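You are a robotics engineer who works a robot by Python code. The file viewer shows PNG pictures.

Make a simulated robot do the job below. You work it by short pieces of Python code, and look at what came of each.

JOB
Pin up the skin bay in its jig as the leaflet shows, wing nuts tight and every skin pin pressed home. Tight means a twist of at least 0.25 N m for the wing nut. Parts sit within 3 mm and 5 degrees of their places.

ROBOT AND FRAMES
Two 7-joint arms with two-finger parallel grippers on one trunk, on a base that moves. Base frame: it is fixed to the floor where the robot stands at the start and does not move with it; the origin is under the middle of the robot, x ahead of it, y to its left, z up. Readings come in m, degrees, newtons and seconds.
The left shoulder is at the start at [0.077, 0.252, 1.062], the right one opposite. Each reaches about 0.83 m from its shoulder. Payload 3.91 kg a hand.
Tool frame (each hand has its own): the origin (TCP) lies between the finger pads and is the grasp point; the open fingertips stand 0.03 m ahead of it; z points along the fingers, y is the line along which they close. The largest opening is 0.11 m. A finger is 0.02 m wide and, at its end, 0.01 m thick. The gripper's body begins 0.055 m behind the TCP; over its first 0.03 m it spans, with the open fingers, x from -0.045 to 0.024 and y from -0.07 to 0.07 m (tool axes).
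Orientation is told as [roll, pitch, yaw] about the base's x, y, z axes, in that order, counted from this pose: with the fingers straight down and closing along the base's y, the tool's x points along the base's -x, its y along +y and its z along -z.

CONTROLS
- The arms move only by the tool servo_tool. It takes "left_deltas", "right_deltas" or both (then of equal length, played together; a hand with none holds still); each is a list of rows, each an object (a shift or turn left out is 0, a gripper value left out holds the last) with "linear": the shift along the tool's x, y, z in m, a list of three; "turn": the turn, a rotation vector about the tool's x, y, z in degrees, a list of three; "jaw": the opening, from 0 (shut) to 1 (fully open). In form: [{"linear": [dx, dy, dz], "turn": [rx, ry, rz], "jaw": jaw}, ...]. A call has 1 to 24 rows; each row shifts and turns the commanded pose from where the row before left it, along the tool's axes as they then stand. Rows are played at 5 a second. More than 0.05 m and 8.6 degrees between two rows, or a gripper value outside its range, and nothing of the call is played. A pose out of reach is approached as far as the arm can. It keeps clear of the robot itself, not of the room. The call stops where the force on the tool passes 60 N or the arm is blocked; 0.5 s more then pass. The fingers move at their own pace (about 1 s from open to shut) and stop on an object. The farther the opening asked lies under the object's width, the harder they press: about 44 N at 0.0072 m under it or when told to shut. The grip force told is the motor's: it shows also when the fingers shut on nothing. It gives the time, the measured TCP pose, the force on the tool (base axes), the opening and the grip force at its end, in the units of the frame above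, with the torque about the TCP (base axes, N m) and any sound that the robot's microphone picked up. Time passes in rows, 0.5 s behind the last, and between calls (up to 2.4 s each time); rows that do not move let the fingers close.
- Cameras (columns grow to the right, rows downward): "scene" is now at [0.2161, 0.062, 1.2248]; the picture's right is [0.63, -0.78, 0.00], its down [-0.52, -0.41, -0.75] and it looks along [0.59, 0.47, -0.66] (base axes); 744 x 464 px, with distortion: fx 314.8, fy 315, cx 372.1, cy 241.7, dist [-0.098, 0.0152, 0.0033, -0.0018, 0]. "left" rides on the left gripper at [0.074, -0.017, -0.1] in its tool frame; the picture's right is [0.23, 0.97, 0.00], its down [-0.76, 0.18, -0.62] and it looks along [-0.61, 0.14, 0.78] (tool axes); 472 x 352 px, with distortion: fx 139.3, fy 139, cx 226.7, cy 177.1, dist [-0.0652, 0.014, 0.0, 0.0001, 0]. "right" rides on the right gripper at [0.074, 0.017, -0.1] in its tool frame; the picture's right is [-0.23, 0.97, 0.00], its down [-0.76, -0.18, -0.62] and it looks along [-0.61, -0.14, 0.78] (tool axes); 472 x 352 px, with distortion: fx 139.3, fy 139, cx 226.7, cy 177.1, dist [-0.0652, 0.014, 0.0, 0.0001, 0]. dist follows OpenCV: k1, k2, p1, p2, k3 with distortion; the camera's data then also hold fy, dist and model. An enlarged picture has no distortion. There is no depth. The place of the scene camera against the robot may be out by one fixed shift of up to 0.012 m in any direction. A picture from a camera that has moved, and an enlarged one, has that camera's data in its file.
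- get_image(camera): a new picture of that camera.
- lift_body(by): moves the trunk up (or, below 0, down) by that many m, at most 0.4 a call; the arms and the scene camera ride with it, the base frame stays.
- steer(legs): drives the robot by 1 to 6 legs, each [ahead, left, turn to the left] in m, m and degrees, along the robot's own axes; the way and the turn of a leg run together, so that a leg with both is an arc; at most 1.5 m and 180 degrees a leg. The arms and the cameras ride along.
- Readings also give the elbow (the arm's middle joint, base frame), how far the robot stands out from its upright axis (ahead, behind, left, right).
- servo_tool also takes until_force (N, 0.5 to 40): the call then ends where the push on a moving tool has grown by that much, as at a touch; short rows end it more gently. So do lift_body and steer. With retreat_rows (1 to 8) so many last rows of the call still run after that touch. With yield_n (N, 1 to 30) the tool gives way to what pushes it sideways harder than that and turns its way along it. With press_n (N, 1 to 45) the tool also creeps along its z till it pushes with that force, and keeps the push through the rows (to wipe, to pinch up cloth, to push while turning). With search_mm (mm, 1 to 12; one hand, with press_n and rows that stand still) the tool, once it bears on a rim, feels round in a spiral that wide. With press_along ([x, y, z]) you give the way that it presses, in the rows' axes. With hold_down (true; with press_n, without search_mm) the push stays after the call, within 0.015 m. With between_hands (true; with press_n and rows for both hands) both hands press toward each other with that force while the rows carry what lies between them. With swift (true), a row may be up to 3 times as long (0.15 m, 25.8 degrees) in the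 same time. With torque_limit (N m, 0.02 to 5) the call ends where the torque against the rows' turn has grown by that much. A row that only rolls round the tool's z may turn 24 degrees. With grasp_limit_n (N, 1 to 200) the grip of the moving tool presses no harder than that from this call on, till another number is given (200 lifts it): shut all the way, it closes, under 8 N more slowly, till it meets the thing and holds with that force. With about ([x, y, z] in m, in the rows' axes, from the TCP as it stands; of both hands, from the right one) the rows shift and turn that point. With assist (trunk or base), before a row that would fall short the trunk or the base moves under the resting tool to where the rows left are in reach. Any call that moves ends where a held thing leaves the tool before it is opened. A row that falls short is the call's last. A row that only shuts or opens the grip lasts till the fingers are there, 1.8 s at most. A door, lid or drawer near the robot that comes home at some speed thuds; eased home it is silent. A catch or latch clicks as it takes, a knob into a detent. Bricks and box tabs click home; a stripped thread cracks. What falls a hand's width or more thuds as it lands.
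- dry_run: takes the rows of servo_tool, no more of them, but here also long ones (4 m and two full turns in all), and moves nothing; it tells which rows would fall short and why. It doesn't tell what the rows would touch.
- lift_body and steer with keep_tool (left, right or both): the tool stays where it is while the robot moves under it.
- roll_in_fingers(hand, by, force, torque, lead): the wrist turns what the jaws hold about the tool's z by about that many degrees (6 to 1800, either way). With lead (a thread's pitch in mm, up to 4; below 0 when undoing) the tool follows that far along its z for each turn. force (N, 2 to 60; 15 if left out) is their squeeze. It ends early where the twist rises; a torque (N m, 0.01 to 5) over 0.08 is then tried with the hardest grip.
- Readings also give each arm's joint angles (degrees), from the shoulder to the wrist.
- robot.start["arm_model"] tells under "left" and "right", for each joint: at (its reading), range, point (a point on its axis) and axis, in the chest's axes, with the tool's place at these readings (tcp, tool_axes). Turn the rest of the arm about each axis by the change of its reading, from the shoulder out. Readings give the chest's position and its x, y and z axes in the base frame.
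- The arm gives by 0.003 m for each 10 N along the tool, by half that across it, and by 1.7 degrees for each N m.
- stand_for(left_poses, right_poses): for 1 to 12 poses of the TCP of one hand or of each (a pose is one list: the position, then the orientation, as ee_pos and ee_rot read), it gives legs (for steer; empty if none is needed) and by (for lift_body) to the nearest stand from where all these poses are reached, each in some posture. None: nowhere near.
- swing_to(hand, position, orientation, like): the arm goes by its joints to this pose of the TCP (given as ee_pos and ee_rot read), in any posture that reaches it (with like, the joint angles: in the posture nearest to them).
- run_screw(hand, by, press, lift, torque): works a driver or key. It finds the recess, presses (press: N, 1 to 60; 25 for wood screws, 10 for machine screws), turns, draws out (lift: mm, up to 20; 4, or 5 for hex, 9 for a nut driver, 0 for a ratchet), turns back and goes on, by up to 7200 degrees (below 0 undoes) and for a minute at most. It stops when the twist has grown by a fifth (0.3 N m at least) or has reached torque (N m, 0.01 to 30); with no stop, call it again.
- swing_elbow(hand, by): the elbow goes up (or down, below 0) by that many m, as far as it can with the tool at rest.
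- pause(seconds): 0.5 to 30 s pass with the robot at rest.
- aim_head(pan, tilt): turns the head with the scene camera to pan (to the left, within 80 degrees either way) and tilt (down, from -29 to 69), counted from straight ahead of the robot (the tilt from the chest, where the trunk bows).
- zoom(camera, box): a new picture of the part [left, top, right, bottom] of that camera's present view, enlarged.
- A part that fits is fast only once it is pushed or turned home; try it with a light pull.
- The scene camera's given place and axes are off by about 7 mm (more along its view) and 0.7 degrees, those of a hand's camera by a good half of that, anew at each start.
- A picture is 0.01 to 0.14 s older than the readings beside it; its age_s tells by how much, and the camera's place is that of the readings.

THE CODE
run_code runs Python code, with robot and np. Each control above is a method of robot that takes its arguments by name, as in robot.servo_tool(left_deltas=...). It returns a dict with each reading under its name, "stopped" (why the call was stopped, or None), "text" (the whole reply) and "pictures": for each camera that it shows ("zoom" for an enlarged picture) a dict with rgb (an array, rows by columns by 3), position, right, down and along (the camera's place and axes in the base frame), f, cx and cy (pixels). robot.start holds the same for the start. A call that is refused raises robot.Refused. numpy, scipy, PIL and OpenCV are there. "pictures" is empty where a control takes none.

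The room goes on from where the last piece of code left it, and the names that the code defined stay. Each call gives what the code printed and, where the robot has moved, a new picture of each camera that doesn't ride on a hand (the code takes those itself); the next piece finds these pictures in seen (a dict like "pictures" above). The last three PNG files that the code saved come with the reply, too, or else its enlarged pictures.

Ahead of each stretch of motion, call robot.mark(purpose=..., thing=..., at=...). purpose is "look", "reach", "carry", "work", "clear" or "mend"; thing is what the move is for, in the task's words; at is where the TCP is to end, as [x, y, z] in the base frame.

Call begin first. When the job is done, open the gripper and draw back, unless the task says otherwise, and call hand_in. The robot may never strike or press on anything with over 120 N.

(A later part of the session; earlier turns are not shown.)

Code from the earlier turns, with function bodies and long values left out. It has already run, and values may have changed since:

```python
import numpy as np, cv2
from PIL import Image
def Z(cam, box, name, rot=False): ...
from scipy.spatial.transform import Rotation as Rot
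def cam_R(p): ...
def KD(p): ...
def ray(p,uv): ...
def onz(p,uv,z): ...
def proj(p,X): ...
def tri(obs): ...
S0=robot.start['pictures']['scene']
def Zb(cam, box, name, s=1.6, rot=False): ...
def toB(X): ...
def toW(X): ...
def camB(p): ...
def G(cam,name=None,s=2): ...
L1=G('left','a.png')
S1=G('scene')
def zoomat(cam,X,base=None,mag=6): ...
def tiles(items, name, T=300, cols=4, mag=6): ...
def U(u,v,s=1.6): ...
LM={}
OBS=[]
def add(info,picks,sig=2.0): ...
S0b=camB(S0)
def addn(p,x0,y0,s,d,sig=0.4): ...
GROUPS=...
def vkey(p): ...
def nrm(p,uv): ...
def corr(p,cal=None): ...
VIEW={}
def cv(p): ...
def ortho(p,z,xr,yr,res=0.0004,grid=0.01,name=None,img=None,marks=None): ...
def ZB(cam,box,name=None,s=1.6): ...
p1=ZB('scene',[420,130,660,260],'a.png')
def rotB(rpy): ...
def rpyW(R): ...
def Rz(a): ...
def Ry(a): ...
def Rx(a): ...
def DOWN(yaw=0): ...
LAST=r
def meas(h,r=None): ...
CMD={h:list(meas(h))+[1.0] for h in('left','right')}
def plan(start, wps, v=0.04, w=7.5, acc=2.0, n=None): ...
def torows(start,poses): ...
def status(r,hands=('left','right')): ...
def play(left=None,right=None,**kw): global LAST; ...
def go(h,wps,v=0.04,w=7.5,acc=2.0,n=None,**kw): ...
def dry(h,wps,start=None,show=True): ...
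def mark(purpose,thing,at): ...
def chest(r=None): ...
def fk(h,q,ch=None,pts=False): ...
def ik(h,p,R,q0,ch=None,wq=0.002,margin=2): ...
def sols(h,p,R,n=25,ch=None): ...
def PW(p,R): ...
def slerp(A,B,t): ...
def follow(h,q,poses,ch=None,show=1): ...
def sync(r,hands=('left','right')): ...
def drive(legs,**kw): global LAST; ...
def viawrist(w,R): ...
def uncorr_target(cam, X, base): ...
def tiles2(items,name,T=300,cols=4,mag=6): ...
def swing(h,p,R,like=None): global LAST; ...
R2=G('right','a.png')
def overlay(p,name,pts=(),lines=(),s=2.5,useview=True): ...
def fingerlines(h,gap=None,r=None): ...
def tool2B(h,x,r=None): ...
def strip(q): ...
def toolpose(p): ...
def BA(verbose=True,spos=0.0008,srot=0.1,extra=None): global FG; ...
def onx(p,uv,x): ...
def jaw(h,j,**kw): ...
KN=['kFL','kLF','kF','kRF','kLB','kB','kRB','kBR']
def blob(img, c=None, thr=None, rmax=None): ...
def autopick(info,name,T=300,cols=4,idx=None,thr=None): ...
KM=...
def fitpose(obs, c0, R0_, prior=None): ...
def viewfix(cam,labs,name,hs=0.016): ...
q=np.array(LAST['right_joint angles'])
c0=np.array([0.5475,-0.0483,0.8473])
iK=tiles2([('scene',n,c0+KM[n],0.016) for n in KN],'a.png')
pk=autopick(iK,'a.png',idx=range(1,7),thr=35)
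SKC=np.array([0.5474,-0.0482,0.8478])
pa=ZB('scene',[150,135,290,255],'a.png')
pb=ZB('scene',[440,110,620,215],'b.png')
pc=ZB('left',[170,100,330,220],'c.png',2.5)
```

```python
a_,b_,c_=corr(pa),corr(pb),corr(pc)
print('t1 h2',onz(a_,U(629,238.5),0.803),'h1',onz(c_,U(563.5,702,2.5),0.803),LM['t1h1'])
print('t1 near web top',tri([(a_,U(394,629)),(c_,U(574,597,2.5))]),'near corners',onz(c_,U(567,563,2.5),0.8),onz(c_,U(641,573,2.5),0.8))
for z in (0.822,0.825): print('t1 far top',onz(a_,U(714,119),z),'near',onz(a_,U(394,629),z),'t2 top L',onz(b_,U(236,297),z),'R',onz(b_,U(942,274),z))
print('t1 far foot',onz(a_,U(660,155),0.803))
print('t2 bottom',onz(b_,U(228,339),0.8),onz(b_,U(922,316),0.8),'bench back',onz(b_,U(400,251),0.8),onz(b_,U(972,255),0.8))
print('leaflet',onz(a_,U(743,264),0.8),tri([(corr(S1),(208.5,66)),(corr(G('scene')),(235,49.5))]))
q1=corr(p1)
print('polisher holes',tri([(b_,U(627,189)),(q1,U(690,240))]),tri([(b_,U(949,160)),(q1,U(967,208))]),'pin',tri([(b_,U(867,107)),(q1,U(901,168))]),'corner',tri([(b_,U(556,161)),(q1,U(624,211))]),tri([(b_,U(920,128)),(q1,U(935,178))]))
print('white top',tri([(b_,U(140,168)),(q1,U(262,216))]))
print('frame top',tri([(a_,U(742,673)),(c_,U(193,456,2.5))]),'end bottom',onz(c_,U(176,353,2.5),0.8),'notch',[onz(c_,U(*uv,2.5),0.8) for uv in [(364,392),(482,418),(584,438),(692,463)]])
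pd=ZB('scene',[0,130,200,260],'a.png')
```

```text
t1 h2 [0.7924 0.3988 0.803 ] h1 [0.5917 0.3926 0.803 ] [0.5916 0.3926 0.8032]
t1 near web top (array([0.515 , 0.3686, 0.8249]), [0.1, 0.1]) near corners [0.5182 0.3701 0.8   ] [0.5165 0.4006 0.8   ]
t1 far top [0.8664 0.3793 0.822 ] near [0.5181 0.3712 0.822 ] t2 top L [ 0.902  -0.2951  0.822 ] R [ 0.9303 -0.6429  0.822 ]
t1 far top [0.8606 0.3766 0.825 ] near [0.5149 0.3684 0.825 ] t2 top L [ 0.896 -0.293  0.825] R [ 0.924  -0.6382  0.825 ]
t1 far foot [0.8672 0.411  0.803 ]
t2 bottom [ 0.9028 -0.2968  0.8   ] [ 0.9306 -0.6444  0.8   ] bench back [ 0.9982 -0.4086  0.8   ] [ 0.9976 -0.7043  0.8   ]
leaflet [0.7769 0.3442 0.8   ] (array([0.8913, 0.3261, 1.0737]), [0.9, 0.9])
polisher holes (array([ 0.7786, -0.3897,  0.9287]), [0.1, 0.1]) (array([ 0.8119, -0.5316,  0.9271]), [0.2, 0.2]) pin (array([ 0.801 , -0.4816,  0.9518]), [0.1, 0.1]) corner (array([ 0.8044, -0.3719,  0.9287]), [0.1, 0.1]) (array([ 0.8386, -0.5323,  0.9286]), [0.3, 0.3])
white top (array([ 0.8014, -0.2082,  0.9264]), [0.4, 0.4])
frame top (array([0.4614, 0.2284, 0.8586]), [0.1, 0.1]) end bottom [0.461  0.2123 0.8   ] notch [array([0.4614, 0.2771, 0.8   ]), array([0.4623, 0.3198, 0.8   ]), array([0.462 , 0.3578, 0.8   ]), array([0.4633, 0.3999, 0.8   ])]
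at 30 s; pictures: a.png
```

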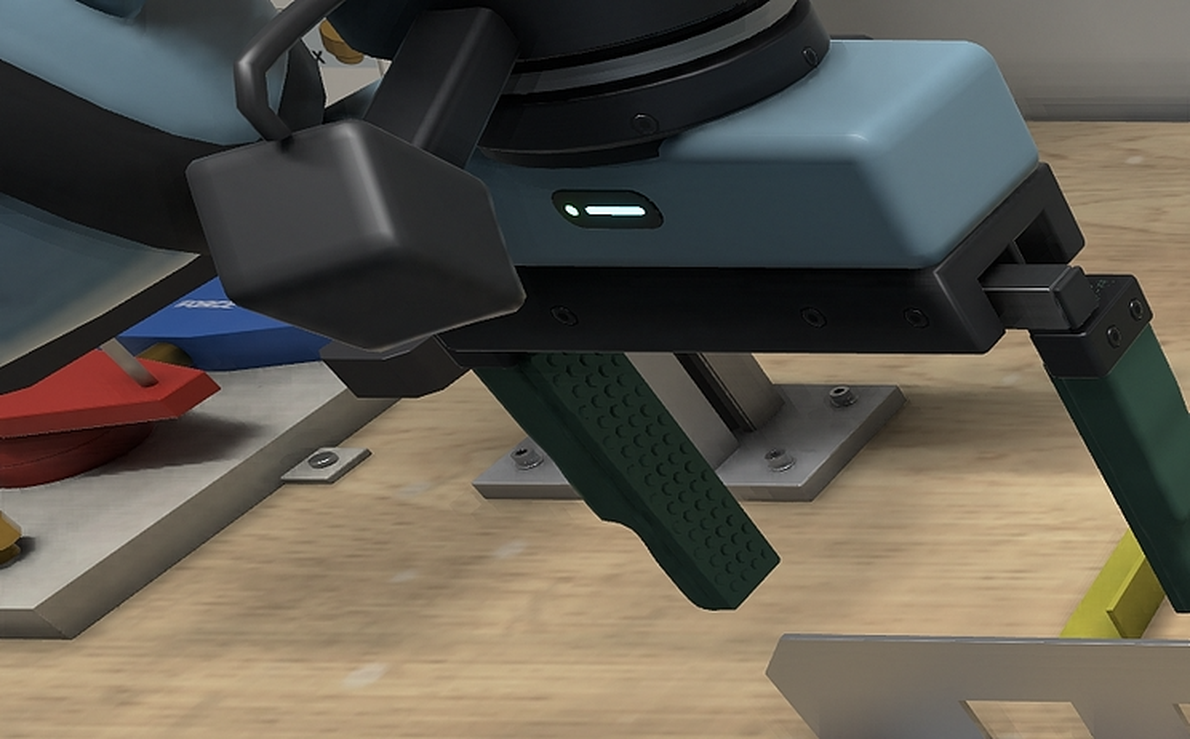

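```python
d_=corr(pd); l1=cv(L1); Ln=corr(G('left'))
for uv in [(807,339),(842,352)]:
    print('fork',tri([(l1,U(*uv,2)),(d_,U(400,398))]),tri([(l1,U(*uv,2)),(d_,U(330,350))]))
print('post',tri([(l1,U(640,348,2)),(d_,U(810,487))]))
print('fork by z',[onz(l1,U(807,339,2),z) for z in(0.92,0.95)],[onz(l1,U(680,437,2),z) for z in(0.92,0.95)])
cp,cR=chest(); base0=np.array([-0.15,0,0]); baseF=np.array([0.25,-0.10,0]); chF=(cp+baseF-base0,cR)
T2=np.array([0.918,-0.470,0.836]); Y2=94.6
T1=np.array([0.6924,0.3772,0.836]); Y1=1.77
sh=baseF-base0
Rpre=np.array([0.78,-0.44,1.01])-sh; Lpre=np.array([0.65,0.37,0.96])-sh
psR=plan(CMD['right'],[([0.372,-0.09,0.885],),([0.365,-0.22,0.96],slerp(CMD['right'][1],DOWN(Y2),0.5)),(Rpre,DOWN(Y2),0.17)],v=0.04,w=8)
qs=follow('right',np.array(LAST['right_joint angles']),psR,show=4)
print(robot.dry_run(right_deltas=torows(CMD['right'],psR))['text'])
qs2=follow('right',qs[-1],plan((Rpre+sh,DOWN(Y2),0),[([0.90,-0.467,0.995],),(T2+[0,0,0.08],),(T2,)]),chF,show=2)
psL=plan(CMD['left'],[(Lpre,DOWN(Y1),0.17)],n=len(psR))
ql=follow('left',np.array(LAST['left_joint angles']),psL,show=5)
print(robot.dry_run(left_deltas=torows(CMD['left'],psL))['text'])
ql2=follow('left',ql[-1],plan((Lpre+sh,DOWN(Y1),0),[(T1+[0,0,0.06],),(T1,)]),chF,show=2)
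```

```text
fork (array([0.5012, 0.5578, 0.9338]), [0.7, 0.7]) (array([0.4991, 0.557 , 0.9461]), [11.1, 11.1])
fork (array([0.4975, 0.556 , 0.9453]), [8.7, 8.7]) (array([0.4984, 0.5625, 0.9537]), [1.7, 1.7])
post (array([0.6076, 0.5507, 0.812 ]), [0.0, 0.0])
fork by z [array([0.5054, 0.5812, 0.92  ]), array([0.4959, 0.5272, 0.95  ])] [array([0.6512, 0.5736, 0.92  ]), array([0.6174, 0.5208, 0.95  ])]
0 [ 0.382 -0.077  0.855] [ 69.  26. -74. 118. -45. -80. -11.] e 0.0 elb [ 0.12 -0.37  0.82] wr [ 0.19 -0.08  0.85]
4 [ 0.367 -0.149  0.929] [ 77.  36. -57. 137.  -3. -95. -27.] e 0.0 elb [ 0.14 -0.43  0.87] wr [ 0.19 -0.15  1.  ]
8 [ 0.365 -0.239  0.969] [  87.   43.  -35.  130.   48. -108.  -39.] e 0.0 elb [ 0.15 -0.47  0.94] wr [ 0.25 -0.24  1.12]
12 [ 0.376 -0.32   1.003] [ 113.   53.  -55.  102.   84. -113.  -49.] e 0.0 elb [ 0.15 -0.5   1.05] wr [ 0.35 -0.32  1.19]
14 [ 0.38 -0.34  1.01] [ 123.   53.  -68.   94.   92. -113.  -54.] e 0.0 elb [ 0.15 -0.5   1.08] wr [ 0.38 -0.34  1.2 ]
every row is in reach
0 [ 0.789 -0.442  1.01 ] [ 123.   52.  -68.   91.   91. -113.  -55.] e 0.0 elb [ 0.55 -0.6   1.08] wr [ 0.79 -0.44  1.2 ]
2 [ 0.85  -0.456  1.007] [ 125.   44.  -71.   73.   86. -111.  -66.] e 0.0 elb [ 0.58 -0.57  1.09] wr [ 0.85 -0.46  1.2 ]
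4 [ 0.909 -0.468  0.979] [ 126.   35.  -74.   52.   81. -106.  -79.] e 0.0 elb [ 0.61 -0.52  1.09] wr [ 0.91 -0.47  1.17]
6 [ 0.918 -0.47   0.908] [119.  35. -75.  51.  80. -99. -80.] e 0.0 elb [ 0.62 -0.52  1.06] wr [ 0.92 -0.47  1.1 ]
8 [ 0.918 -0.47   0.845] [113.  35. -76.  51.  79. -93. -80.] e 0.0 elb [ 0.61 -0.52  1.03] wr [ 0.92 -0.47  1.03]
9 [ 0.918 -0.47   0.836] [113.  35. -76.  51.  78. -92. -80.] e 0.0 elb [ 0.61 -0.52  1.02] wr [ 0.92 -0.47  1.03]
0 [0.363 0.275 1.002] [ 121.   48.  -66.  101.   94. -113.   53.] e 0.0 elb [0.17 0.48 1.07] wr [0.36 0.27 1.19]
5 [0.321 0.348 0.987] [ 117.   63.  -64.  109.   95. -111.   48.] e 0.0 elb [0.1  0.54 1.06] wr [0.32 0.35 1.18]
10 [0.277 0.424 0.97 ] [ 114.   78.  -63.  114.   96. -108.   37.] e 0.0 elb [0.02 0.57 1.06] wr [0.28 0.42 1.16]
14 [0.25 0.47 0.96] [ 112.   87.  -64.  114.   96. -105.   30.] e 0.0 elb [-0.03  0.58  1.07] wr [0.25 0.47 1.15]
every row is in reach
0 [0.657 0.371 0.954] [ 112.   86.  -65.  113.   95. -104.   29.] e 0.0 elb [0.38 0.48 1.07] wr [0.66 0.37 1.14]
2 [0.691 0.377 0.906] [107.  82. -68. 107.  90. -97.  27.] e 0.0 elb [0.4  0.48 1.06] wr [0.69 0.38 1.1 ]
4 [0.692 0.377 0.845] [102.  82. -72. 107.  87. -88.  26.] e 0.0 elb [0.4  0.48 1.05] wr [0.69 0.38 1.03]
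5 [0.692 0.377 0.836] [101.  82. -73. 107.  86. -87.  26.] e 0.0 elb [0.4  0.48 1.04] wr [0.69 0.38 1.03]
at 30 s; pictures: scene
```

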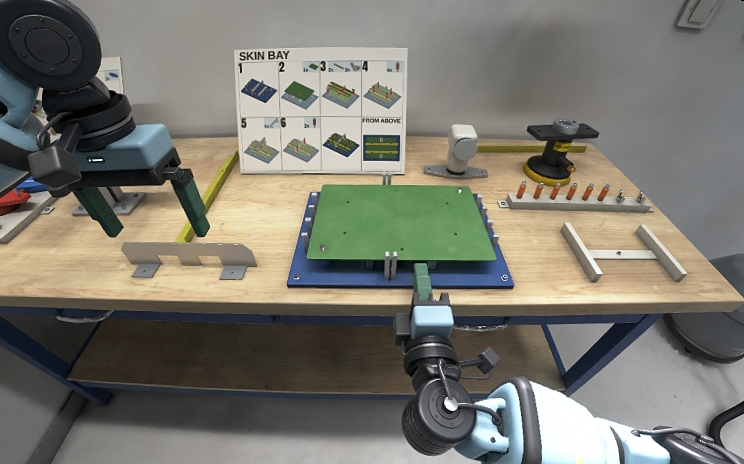

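```python
mark("reach","stringers",T2)
r=play(left=psL,right=psR)
if not r['stopped']:
    r=drive([[0.40,-0.10,0.1]])
```

```text
t 33.6 stopped: None
left pos [0.2509 0.4731 0.9591] -cmd [ 0.9  3.1 -0.9] rot-cmd [0.1 0.  0.2] F [-0.5 -0.4 -0.2] M [-0.01 -0.01  0.  ] gap 0.0185 grip 0.0 q [121.2, 86.9, -73.9, 113.7, 96.1, -104.0, 29.4] elb [-0.028  0.582  1.072]
right pos [ 0.3801 -0.3407  1.0097] -cmd [ 0.1 -0.7 -0.3] rot-cmd [-0.1 -0.2 -0.2] F [ 0.8 -0.3 -0.2] M [-0.02 -0.02  0.  ] gap 0.019 grip 0.0 q [119.3, 52.3, -62.6, 93.8, 89.8, -115.2, -53.5] elb [ 0.15  -0.498  1.069]
  > left joints allow a turn about the tool's z of: [200.0, -140.0]
  > right joints allow a turn about the tool's z of: [220.0, -110.0]
t 36.5 stopped: None
left pos [0.6552 0.3741 0.96  ] -cmd [0. 0. 0.] rot-cmd [0. 0. 0.] F [ 0.7 -0.6  0.1] M [0.02 0.01 0.  ] gap 0.0185 grip 0.1 q [121.2, 87.0, -73.9, 113.7, 96.1, -104.0, 29.4] elb [0.376 0.484 1.074]
right pos [ 0.7866 -0.4378  1.0083] -cmd [0. 0. 0.] rot-cmd [0. 0. 0.] F [ 0.1  0.1 -0.7] M [-0.03  0.01 -0.02] gap 0.019 grip 0.0 q [119.3, 52.3, -62.5, 93.9, 89.7, -115.2, -53.5] elb [ 0.557 -0.598  1.068]
base [ 0.2579 -0.0987  0.    ] 44.8 chest [ 0.3162 -0.0999  1.0764]
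at 36 s; pictures: scene
```

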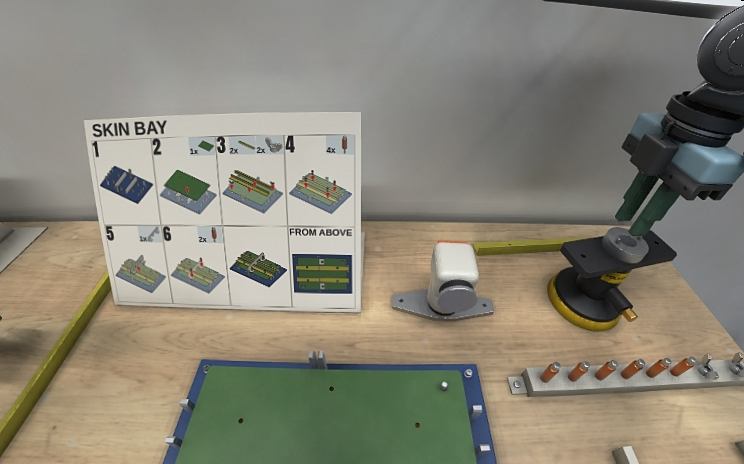

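```python
L4=G('left','a.png'); R4=G('right','b.png')
for n in KN: LM['J'+n]=SKC+KM[n]
GROUPS['J']=['J'+n for n in KN[1:-1]]
iS=tiles2([('scene',n,None,0.016) for n in ['JkLB','JkB','JkRB','sR','cBL','cBR','n1','n2','n3','n4','n5','n6']],'c.png')
```

```text
at 36 s; pictures: a.png, b.png, c.png
```

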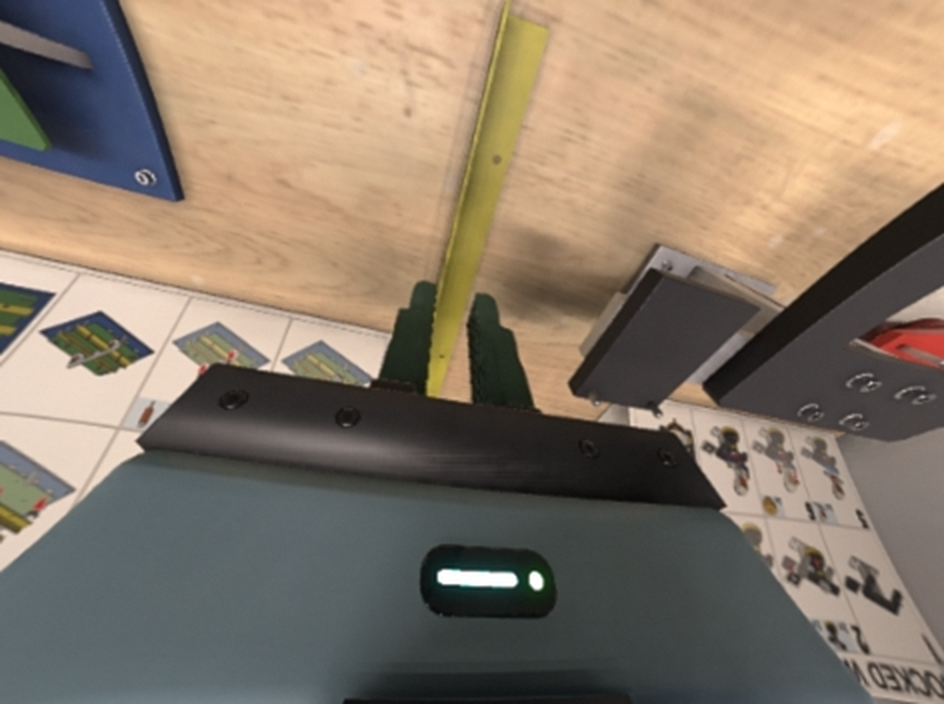

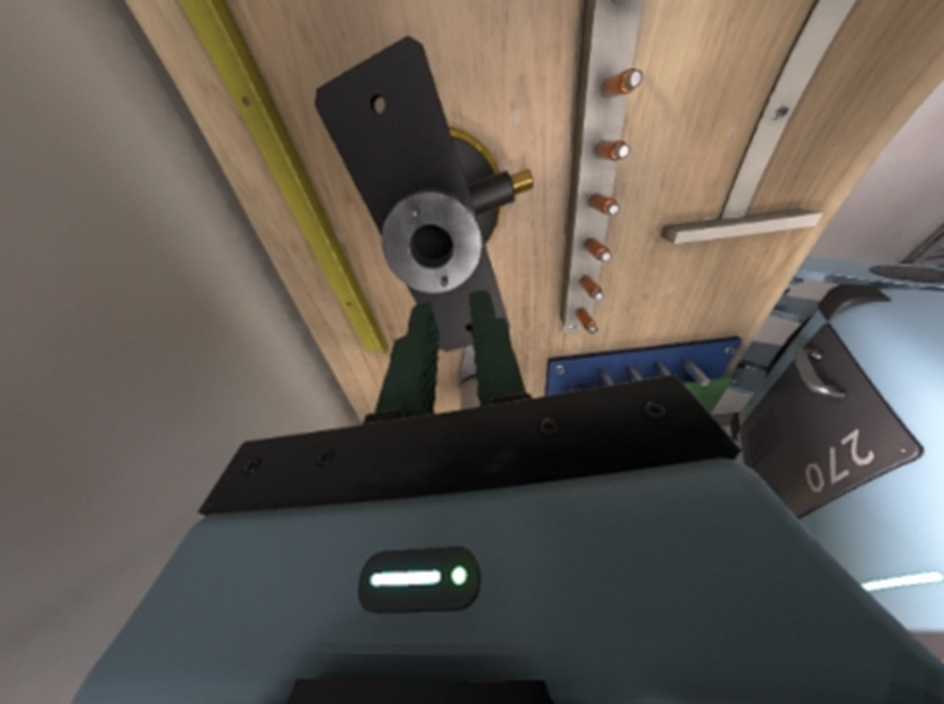

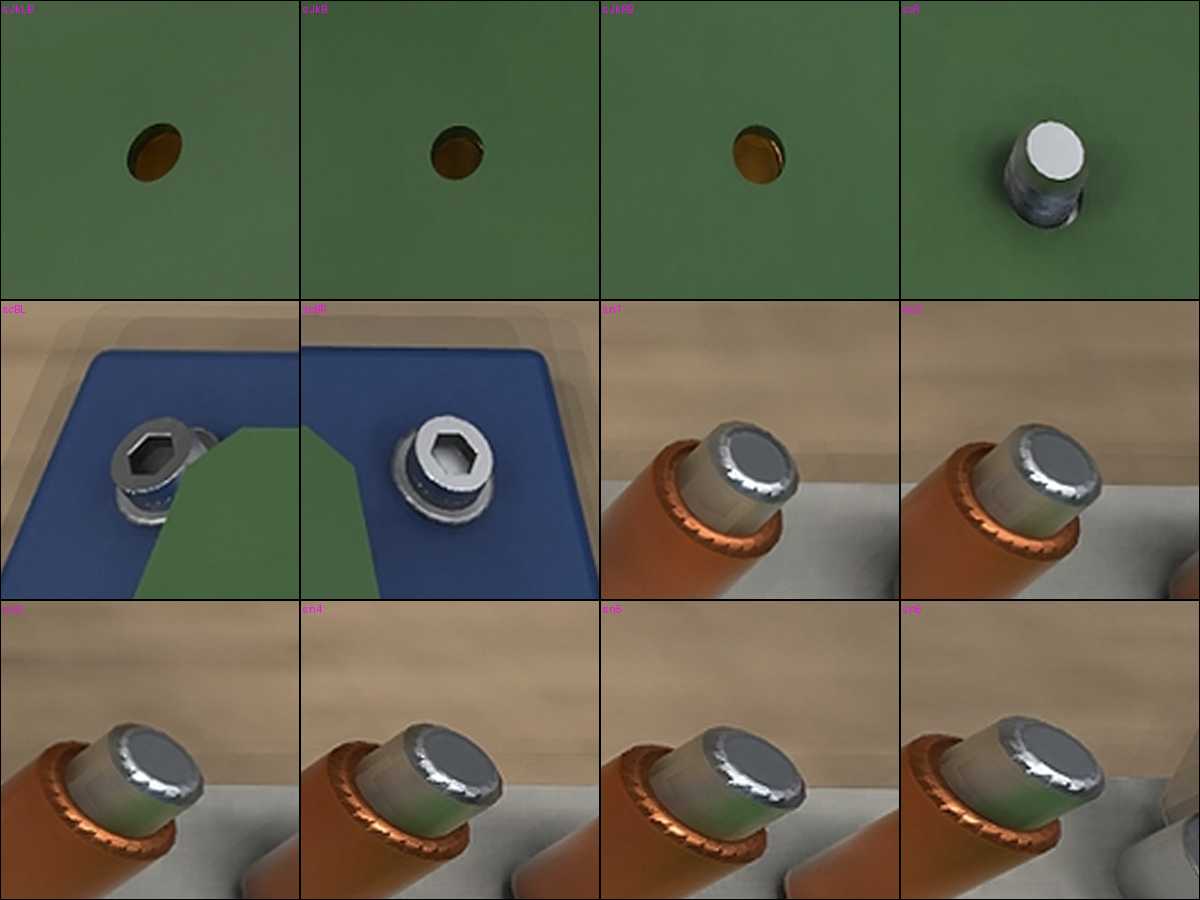

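```python
add(iS,{0:(155,152),1:(457,152.5),2:(759,154),3:(1054.5,150),4:(153,454),5:(454,454),6:(754,456),7:(1055,457),8:(160,760),9:(456,760),10:(757,763),11:(1055,752)})
pk=autopick(iK,'c.png',idx=range(1,7),thr=35)
for i in pk: OBS.append(('J'+KN[i],strip(iK[i]),pk[i],2.0))
r4=corr(R4); l4=corr(L4)
LM['t2h1']=onz(r4,U(349,304,2),0.803); LM['t2h2']=onz(r4,U(247,100,2),0.803); LM['t1h2']=np.array([0.7922,0.3988,0.803])
LM['w1']=onz(corr(G('scene')),(707,368),0.835); LM['w2']=onz(corr(G('scene')),(738,367),0.835)
iR=tiles2([('right',n,None,0.016) for n in ['n1','n2','n3','n4','n5','n6','t2h1','t2h2','cBR']]+[('left',n,None,0.016) for n in ['t1h1','t1h2','cBL']]+[('scene','t2h1',None,0.016),('scene','t1h1',None,0.016),('scene','w1',None,0.03),('scene','w2',None,0.03)],'a.png')
pw=ZB('scene',[660,335,744,395],'b.png')
```

```text
at 36 s; pictures: c.png, a.png, b.png
```

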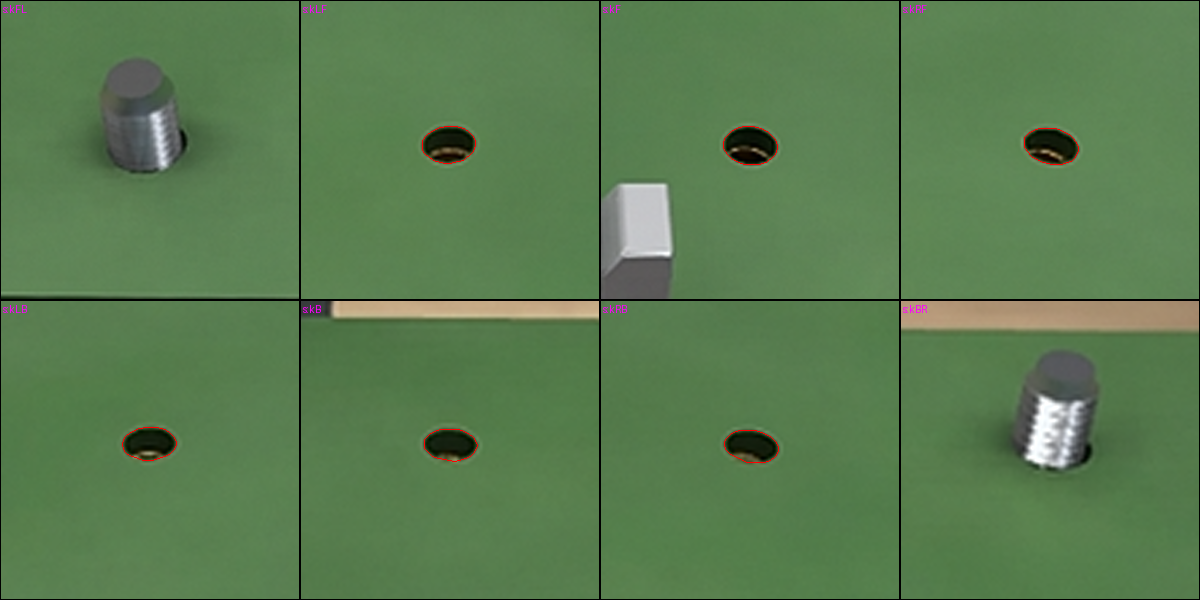

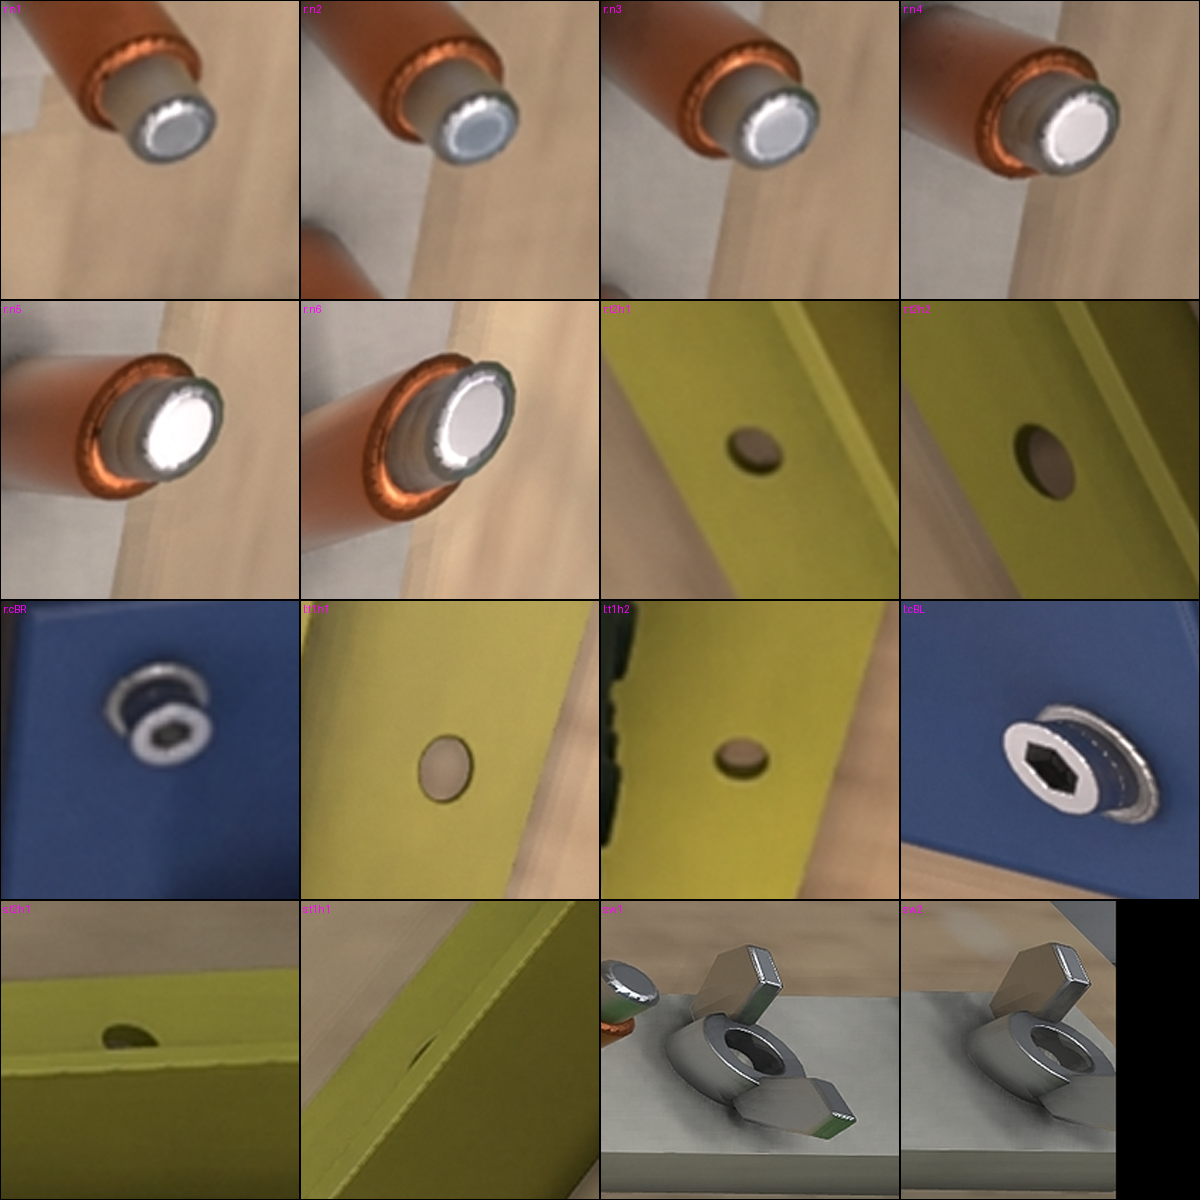

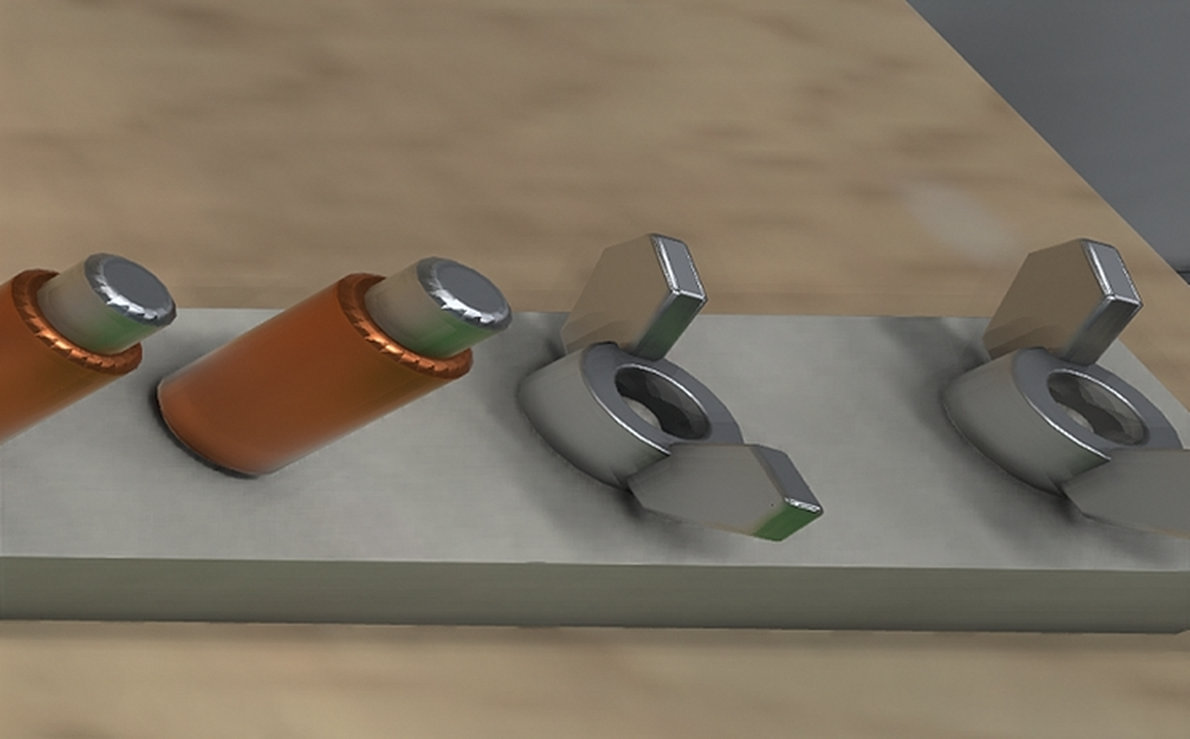

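```python
add(iR,{0:(175,130),1:(478,130),2:(779,130),3:(1079,130),4:(183,431),5:(477,422),6:(754,450.5),7:(1045,461),8:(170,735),9:(445.5,768),10:(742,759),11:(1051,768),12:(131,1039),14:(755,1053),15:(1062,1048)})
OBS.append(('t1h2',strip(pa),U(629,238.5),1.0))
GROUPS['f']=['fR','fL','t1h1','t1h2','t2h1','t2h2']; GROUPS['w']=['w1','w2']
for w,uv in (('w1',(620.5,196)),('w2',(639.5,197))): pass
BA(verbose=['t1h1','t1h2','t2h1','t2h2','n1','n2','n3','n4','n5','n6','w1','w2','sL','sR','JkLB','JkRB','JkLF','JkRF','JkF','JkB'])
for h in('left','right'): print(h,toolpose(G(h))[0],CMD[h][0],VIEW[vkey(G(h))].round(4), Rot.from_matrix(toolpose(G(h))[1]@CMD[h][1].T).as_rotvec(degrees=True))
```

```text
rms 0.39 cost 38.4 [] finger [0.0095 0.0007 0.0293]
scene [-0.6 -8.  -8.9] [ 0.97 -0.15 -0.31] sd [0.8 0.7 0.7] [0.08 0.06 0.06]
left [0.6 3.7 6. ] [-0.33 -0.05  0.26] sd [0.3 0.6 0.7] [0.15 0.08 0.07]
right [0.2 0.8 1.1] [-0.02 -0.1   0.2 ] sd [0.3 0.6 0.9] [0.12 0.09 0.09]
JkB [ 0.6333 -0.049   0.8483] [0.7 0.5 1.2]
JkF [ 0.4613 -0.0488  0.8483] [0.7 0.6 1.2]
JkLB [0.5936 0.0512 0.8484] [0.7 0.5 1.2]
JkLF [0.5015 0.0513 0.8483] [0.8 0.6 1.2]
JkRB [ 0.5929 -0.149   0.8483] [0.6 0.5 1.2]
JkRF [ 0.501  -0.1488  0.8483] [0.7 0.6 1.2]
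n1 [ 0.654  -0.3289  0.8641] [0.6 0.5 0.7]
n2 [ 0.654  -0.3688  0.8641] [0.6 0.6 0.7]
n3 [ 0.6537 -0.4087  0.8641] [0.7 0.6 0.7]
n4 [ 0.6536 -0.4488  0.8641] [0.7 0.6 0.7]
n5 [ 0.6535 -0.4886  0.8641] [0.7 0.6 0.7]
n6 [ 0.6532 -0.5285  0.8641] [0.7 0.7 0.7]
sL [0.4597 0.0866 0.8575] [0.5 0.4 0.8]
sR [ 0.6354 -0.184   0.8574] [0.6 0.5 0.8]
t1h1 [0.5925 0.3928 0.8033] [0.7 0.7 0.8]
t1h2 [0.7925 0.3979 0.8033] [1.2 0.7 0.8]
t2h1 [ 0.9294 -0.37    0.8033] [0.9 0.7 0.8]
t2h2 [ 0.9459 -0.5692  0.8033] [1.1 0.9 0.8]
w1 [ 0.6537 -0.5811  0.83  ] [28.8 84.6 70.7]
w2 [ 0.6541 -0.6366  0.83  ] [28.9 94.4 70.7]
left [0.6565 0.3744 0.9606] [0.6552 0.3741 0.96  ] [ 0.0001 -0.0008 -0.0001  0.0007 -0.      0.0008] [ 0.0514 -0.1749  0.014 ]
right [ 0.7864 -0.4384  1.0083] [ 0.7866 -0.4378  1.0083] [-0.0008  0.0007  0.0003 -0.0008 -0.0007 -0.    ] [-0.0812  0.0377  0.173 ]
at 36 s; pictures: none, as the robot has not moved
```

```python
T2=np.array([0.9193,-0.4711,0.836]); Y2=94.73
T1=np.array([0.6725,0.3762,0.836]); Y1=1.55
psR=plan(CMD['right'],[([0.885,-0.463,0.995],DOWN(Y2)),(T2+[0,0,0.115],),(T2+[0,0,0.06],)],v=0.03)
psL=plan(CMD['left'],[(T1+[0,0,0.07],DOWN(Y1)),(T1+[0,0,0.028],)],n=len(psR))
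print(robot.dry_run(right_deltas=torows(CMD['right'],psR),left_deltas=torows(CMD['left'],psL))['text'])
r=play(left=psL,right=psR)
L5=G('left','a.png'); R5=G('right','b.png')
```

```text
every row is in reach
t 37.5 stopped: stopped in row 4 (right hand): the arm was blocked (hand on something outside); the commanded pose is now the measured one
left pos [0.662  0.3735 0.9475] -cmd [-10.5  -2.7  83.5] rot-cmd [ 0.1 -0.1  0.7] F [-0.2  0.1 -0.4] M [-0.02  0.02  0.01] gap 0.0185 grip 0.1 q [119.9, 86.5, -74.1, 113.1, 95.2, -102.6, 29.2] elb [0.382 0.481 1.068]
right pos [ 0.8115 -0.4435  1.0086] -cmd [-107.8   27.6  112.6] rot-cmd [0.  0.  0.2] F [0.4 0.1 0.1] M [-0.02  0.01 -0.03] gap 0.019 grip 0.0 q [125.3, 50.5, -70.6, 86.5, 90.7, -111.8, -58.3] elb [ 0.567 -0.589  1.084]
  > left joints allow a turn about the tool's z of: [200.0, -140.0]
  > right joints allow a turn about the tool's z of: [230.0, -110.0]
  > the right wrist leant on something, up to 28 N
  > stops so far: 1
  > stopped in row 4 (right hand): the arm was blocked (hand on something outside); the commanded pose is now the measured one
at 38 s; pictures: scene, a.png, b.png
```

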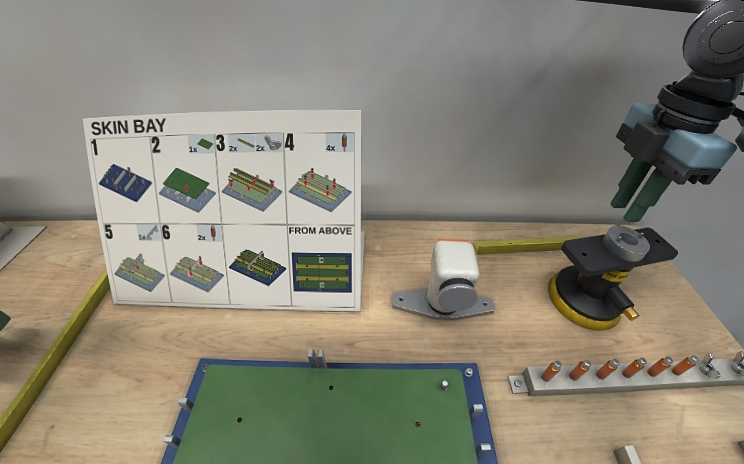

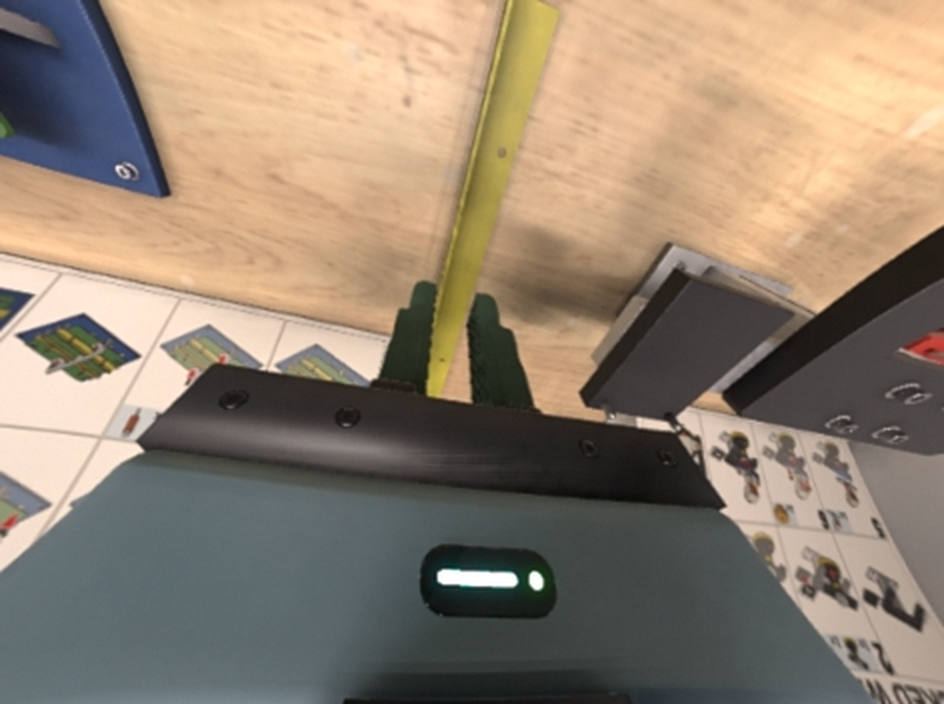

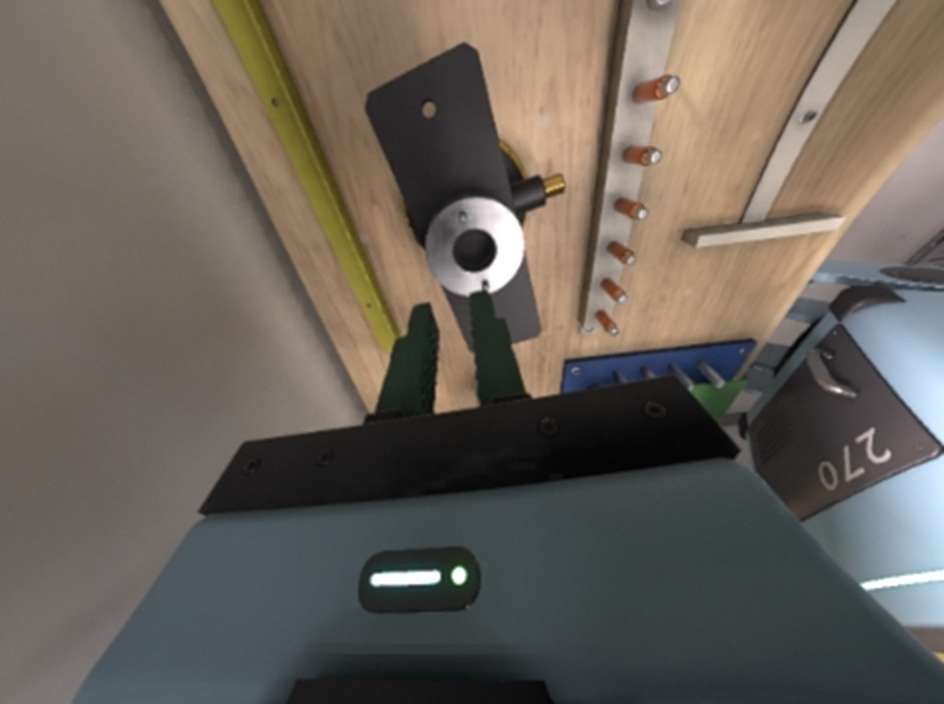

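```python
sync(r)
pl=ZB('scene',[520,0,744,140],'a.png')
Image.fromarray(cv2.resize(R2['rgb'][105:190,90:185],None,fx=10,fy=10,interpolation=cv2.INTER_CUBIC)).save('b.png')
Image.fromarray(cv2.resize(S0['rgb'][0:60,390:570],None,fx=6,fy=6,interpolation=cv2.INTER_CUBIC)).save('c.png')
print(fk('right',LAST['right_joint angles'],pts=True)[2])
```

```text
[[ 0.3327 -0.2813  1.0606]
 [ 0.3328 -0.3513  1.0606]
 [ 0.3963 -0.4283  1.064 ]
 [ 0.5658 -0.5898  1.0829]
 [ 0.6569 -0.5596  1.1197]
 [ 0.8127 -0.4441  1.1974]
 [ 0.8127 -0.4441  1.1424]]
at 38 s; pictures: a.png, b.png, c.png
```

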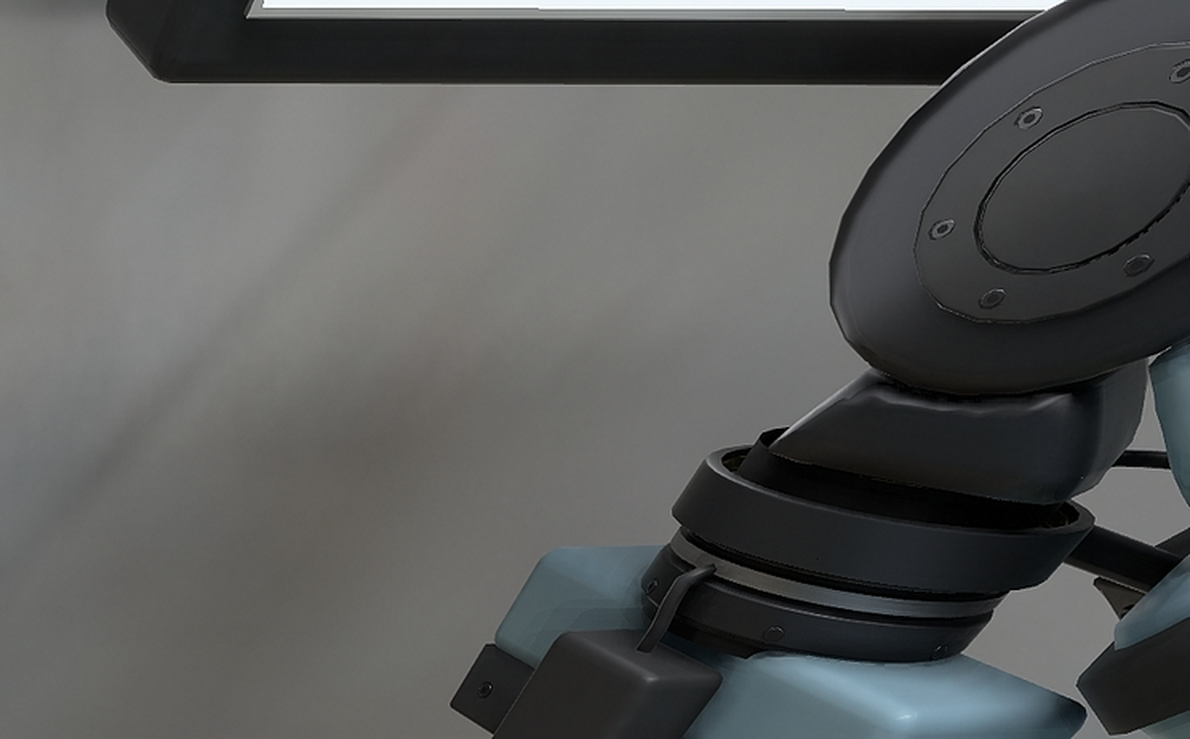

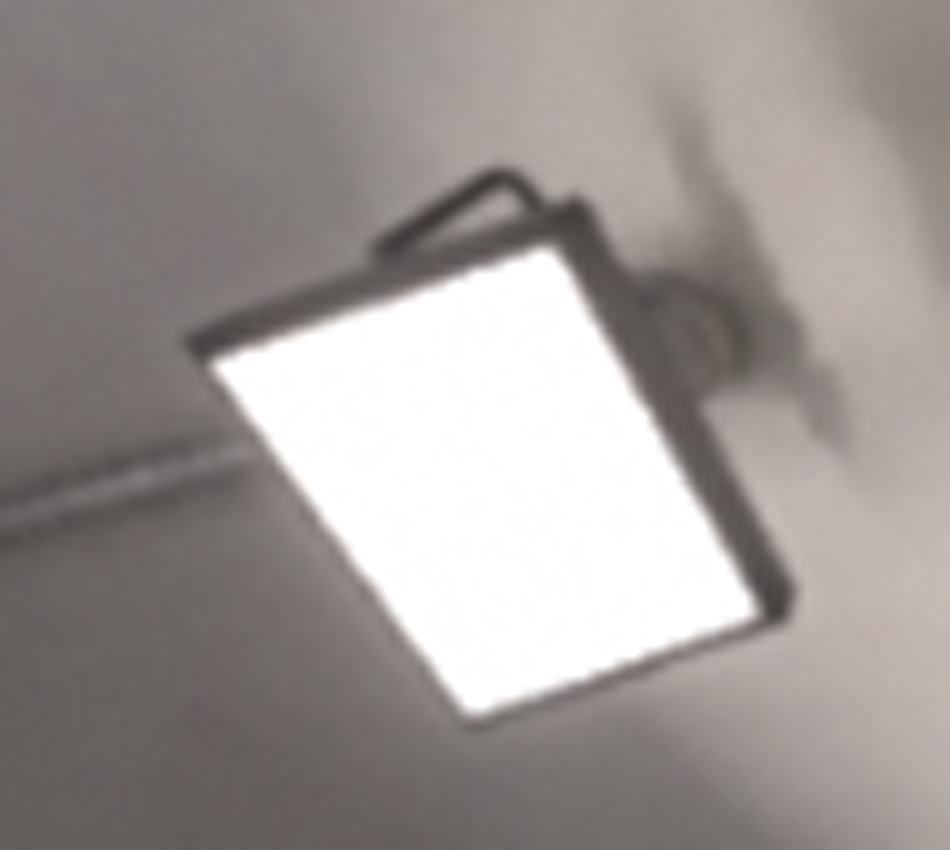

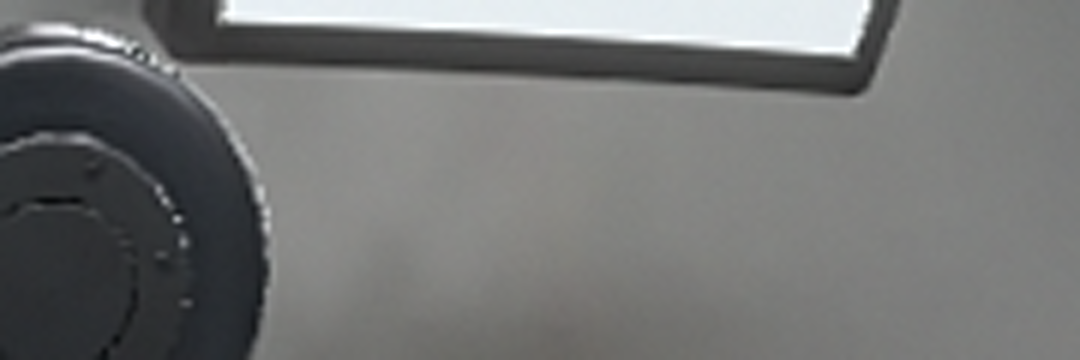

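```python
r2=cv(R2); s0=cv(S0b); sl=corr(pl)
def N2(u,v): return ((u+.5)/10-.5+90,(v+.5)/10-.5+105)
def N0(u,v): return ((u+.5)/6-.5+390,(v+.5)/6-.5)
print('lit lower-left',tri([(r2,N2(762,612)),(s0,N0(220,23)),(sl,U(252,14))]))
print('lit lower-right',tri([(r2,N2(553,246)),(s0,N0(853,56))]))
print('frame lower-left',tri([(r2,N2(792,605)),(s0,N0(180,60)),(sl,U(160,80))]))
print('frame lower-right',tri([(r2,N2(583,200)),(s0,N0(862,95))]))
def ony(p,uv,y):
    o,d=ray(p,uv); return o+d*(y-o[1])/d[1]
X1=tri([(r2,N2(762,612)),(s0,N0(220,23)),(sl,U(252,14))])[0]; X2=tri([(r2,N2(553,246)),(s0,N0(853,56))])[0]
print('lit upper-left',ony(r2,N2(470,718),X1[1]))
for x in (1.0,1.03,1.06): print('mount bottom',onx(r2,N2(750,345),x))
```

```text
lit lower-left (array([ 0.8373, -0.2686,  1.222 ]), [0.3, 0.1, 0.4])
lit lower-right (array([ 0.8435, -0.4708,  1.2225]), [0.0, 0.0])
frame lower-left (array([ 0.8512, -0.2609,  1.2119]), [0.9, 0.3, 0.7])
frame lower-right (array([ 0.8602, -0.4844,  1.2098]), [2.3, 2.3])
lit upper-left [ 0.7923 -0.2686  1.3799]
mount bottom [ 1.     -0.3578  1.2447]
mount bottom [ 1.03   -0.3488  1.2615]
mount bottom [ 1.06   -0.3398  1.2783]
at 38 s; pictures: none, as the robot has not moved
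```

```python
OBST={'lamp':([0.83,-0.49,1.205],[0.89,-0.25,1.42]),'lamp2':([0.78,-0.49,1.27],[1.03,-0.25,1.42]),'lampmount':([0.86,-0.45,1.23],[1.03,-0.28,1.4]),
 'polplate':([0.752,-0.555,0.8],[0.842,-0.365,0.93]),'polring':([0.762,-0.495,0.8],[0.83,-0.425,0.954]),'white':([0.72,-0.245,0.8],[0.82,-0.165,0.93]),
 'wall':([1.02,-2,0],[1.2,2,2]),'leaflet':([0.775,-0.09,0.8],[0.9,0.348,0.88]),'leaflet2':([0.805,-0.09,0.88],[0.9,0.345,0.97]),'leaflet3':([0.845,-0.09,0.97],[0.9,0.34,1.08]),
 'fork':([0.49,0.555,0.8],[0.75,0.85,0.96]),'shelf2':([0.64,0.50,0.8],[0.78,0.62,0.925])}
def spheres(h,q,ch=None,held=None):
    p,R,P=fk(h,q,ch,True); S=[(P[5],0.055,'wrist')]; u=P[3]-P[5]; L=np.linalg.norm(u); u/=L
    for d,r_ in((0.07,0.064),(0.11,0.058),(0.16,0.05),(0.22,0.05),(L,0.06)): S.append((P[5]+u*d,r_,'fore'))
    S.append((p+R@[0,0,-0.125],0.055,'ring')); S.append((p+R@[0.085,0.02*(1 if h=='right' else -1),-0.112],0.032,'cam'))
    for x in(-0.035,0.014):
        for y in(-0.047,0,0.047): S.append((p+R@[x,y,-0.067],0.012,'body'))
    for z in(0.02,-0.01,-0.04):
        for y in(-0.012,0.012): S.append((p+R@[0,y,z],0.012,'finger'))
    for x in held or []: S.append((p+R@np.array(x),0.002,'held'))
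    return S
def clear(h,qs,ch=None,held=None,top=5):
    best={}
    for i,q in enumerate(qs):
        for c,r_,n in spheres(h,q,ch,held):
            for k,(lo,hi) in OBST.items():
                d=np.linalg.norm(np.maximum(np.maximum(np.array(lo)-c,c-np.array(hi)),0))-r_
                if (k,n) not in best or d<best[(k,n)][0]: best[(k,n)]=(d,i)
    print('clearance',[(k,round(v[0]*1000),v[1]) for k,v in sorted(best.items(),key=lambda kv:kv[1][0])[:top]])
def TILT(th,yaw): return Rz(yaw-90)@Ry(-th)@DOWN(90)
print(TILT(35,Y2)[:,2])
wR=[([0.822,-0.447,1.002],TILT(16,Y2)),([0.865,-0.46,0.995],TILT(36,Y2)),([0.912,-0.469,0.965],TILT(28,Y2)),([0.9193,-0.4711,0.92],TILT(6,Y2)),(T2+[0,0,0.05],DOWN(Y2))]
psR=plan(CMD['right'],wR,v=0.025,w=6)
qs=follow('right',np.array(LAST['right_joint angles']),psR+plan(psR[-1],[(T2,)]),show=2)
clear('right',qs[:1]); clear('right',qs[2:len(psR)]); clear('right',qs[-1:])
print(robot.dry_run(right_deltas=torows(CMD['right'],psR))['text'])
```

```text
[ 0.5716  0.0473 -0.8192]
0 [ 0.812 -0.444  1.008] [ 125.   51.  -70.   88.   90. -111.  -58.] e 0.0 elb [ 0.56 -0.59  1.08] wr [ 0.81 -0.44  1.2 ]
2 [ 0.818 -0.446  1.004] [ 123.   56.  -69.   95.   86. -102.  -56.] e 0.0 elb [ 0.54 -0.61  1.07] wr [ 0.78 -0.45  1.19]
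4 [ 0.832 -0.45   1.   ] [120.  60. -68. 101.  80. -92. -56.] e 0.0 elb [ 0.52 -0.63  1.07] wr [ 0.76 -0.46  1.18]
6 [ 0.86  -0.459  0.996] [117.  62. -67. 103.  72. -80. -56.] e 0.0 elb [ 0.51 -0.63  1.06] wr [ 0.75 -0.47  1.15]
8 [ 0.9   -0.467  0.977] [117.  56. -69.  91.  73. -80. -62.] e 0.0 elb [ 0.54 -0.61  1.05] wr [ 0.8  -0.47  1.14]
10 [ 0.916 -0.47   0.951] [118.  50. -71.  78.  76. -86. -68.] e 0.0 elb [ 0.57 -0.59  1.05] wr [ 0.85 -0.48  1.13]
12 [ 0.919 -0.471  0.929] [119.  43. -73.  65.  79. -93. -74.] e 0.0 elb [ 0.6  -0.56  1.05] wr [ 0.89 -0.47  1.12]
14 [ 0.919 -0.471  0.892] [118.  37. -75.  55.  80. -97. -78.] e 0.0 elb [ 0.62 -0.53  1.05] wr [ 0.92 -0.47  1.08]
16 [ 0.919 -0.471  0.88 ] [117.  37. -76.  54.  80. -96. -79.] e 0.0 elb [ 0.62 -0.53  1.04] wr [ 0.92 -0.47  1.07]
18 [ 0.919 -0.471  0.842] [113.  37. -76.  53.  79. -93. -79.] e 0.0 elb [ 0.62 -0.53  1.02] wr [ 0.92 -0.47  1.03]
19 [ 0.919 -0.471  0.836] [113.  36. -76.  53.  79. -92. -79.] e 0.0 elb [ 0.62 -0.53  1.02] wr [ 0.92 -0.47  1.03]
clearance [(('lamp', 'wrist'), -31, 0), (('lampmount', 'wrist'), 7, 0), (('lamp2', 'wrist'), 17, 0), (('lamp', 'ring'), 20, 0), (('lamp', 'fore'), 21, 0)]
clearance [(('lamp', 'wrist'), -3, 0), (('polring', 'finger'), 11, 2), (('polplate', 'body'), 24, 13), (('lamp2', 'wrist'), 25, 0), (('polring', 'body'), 27, 12)]
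clearance [(('polring', 'fore'), 10, 0), (('polplate', 'body'), 16, 0), (('polring', 'body'), 28, 0), (('polplate', 'ring'), 28, 0), (('polplate', 'fore'), 31, 0)]
every row is in reach
at 38 s; pictures: scene
```

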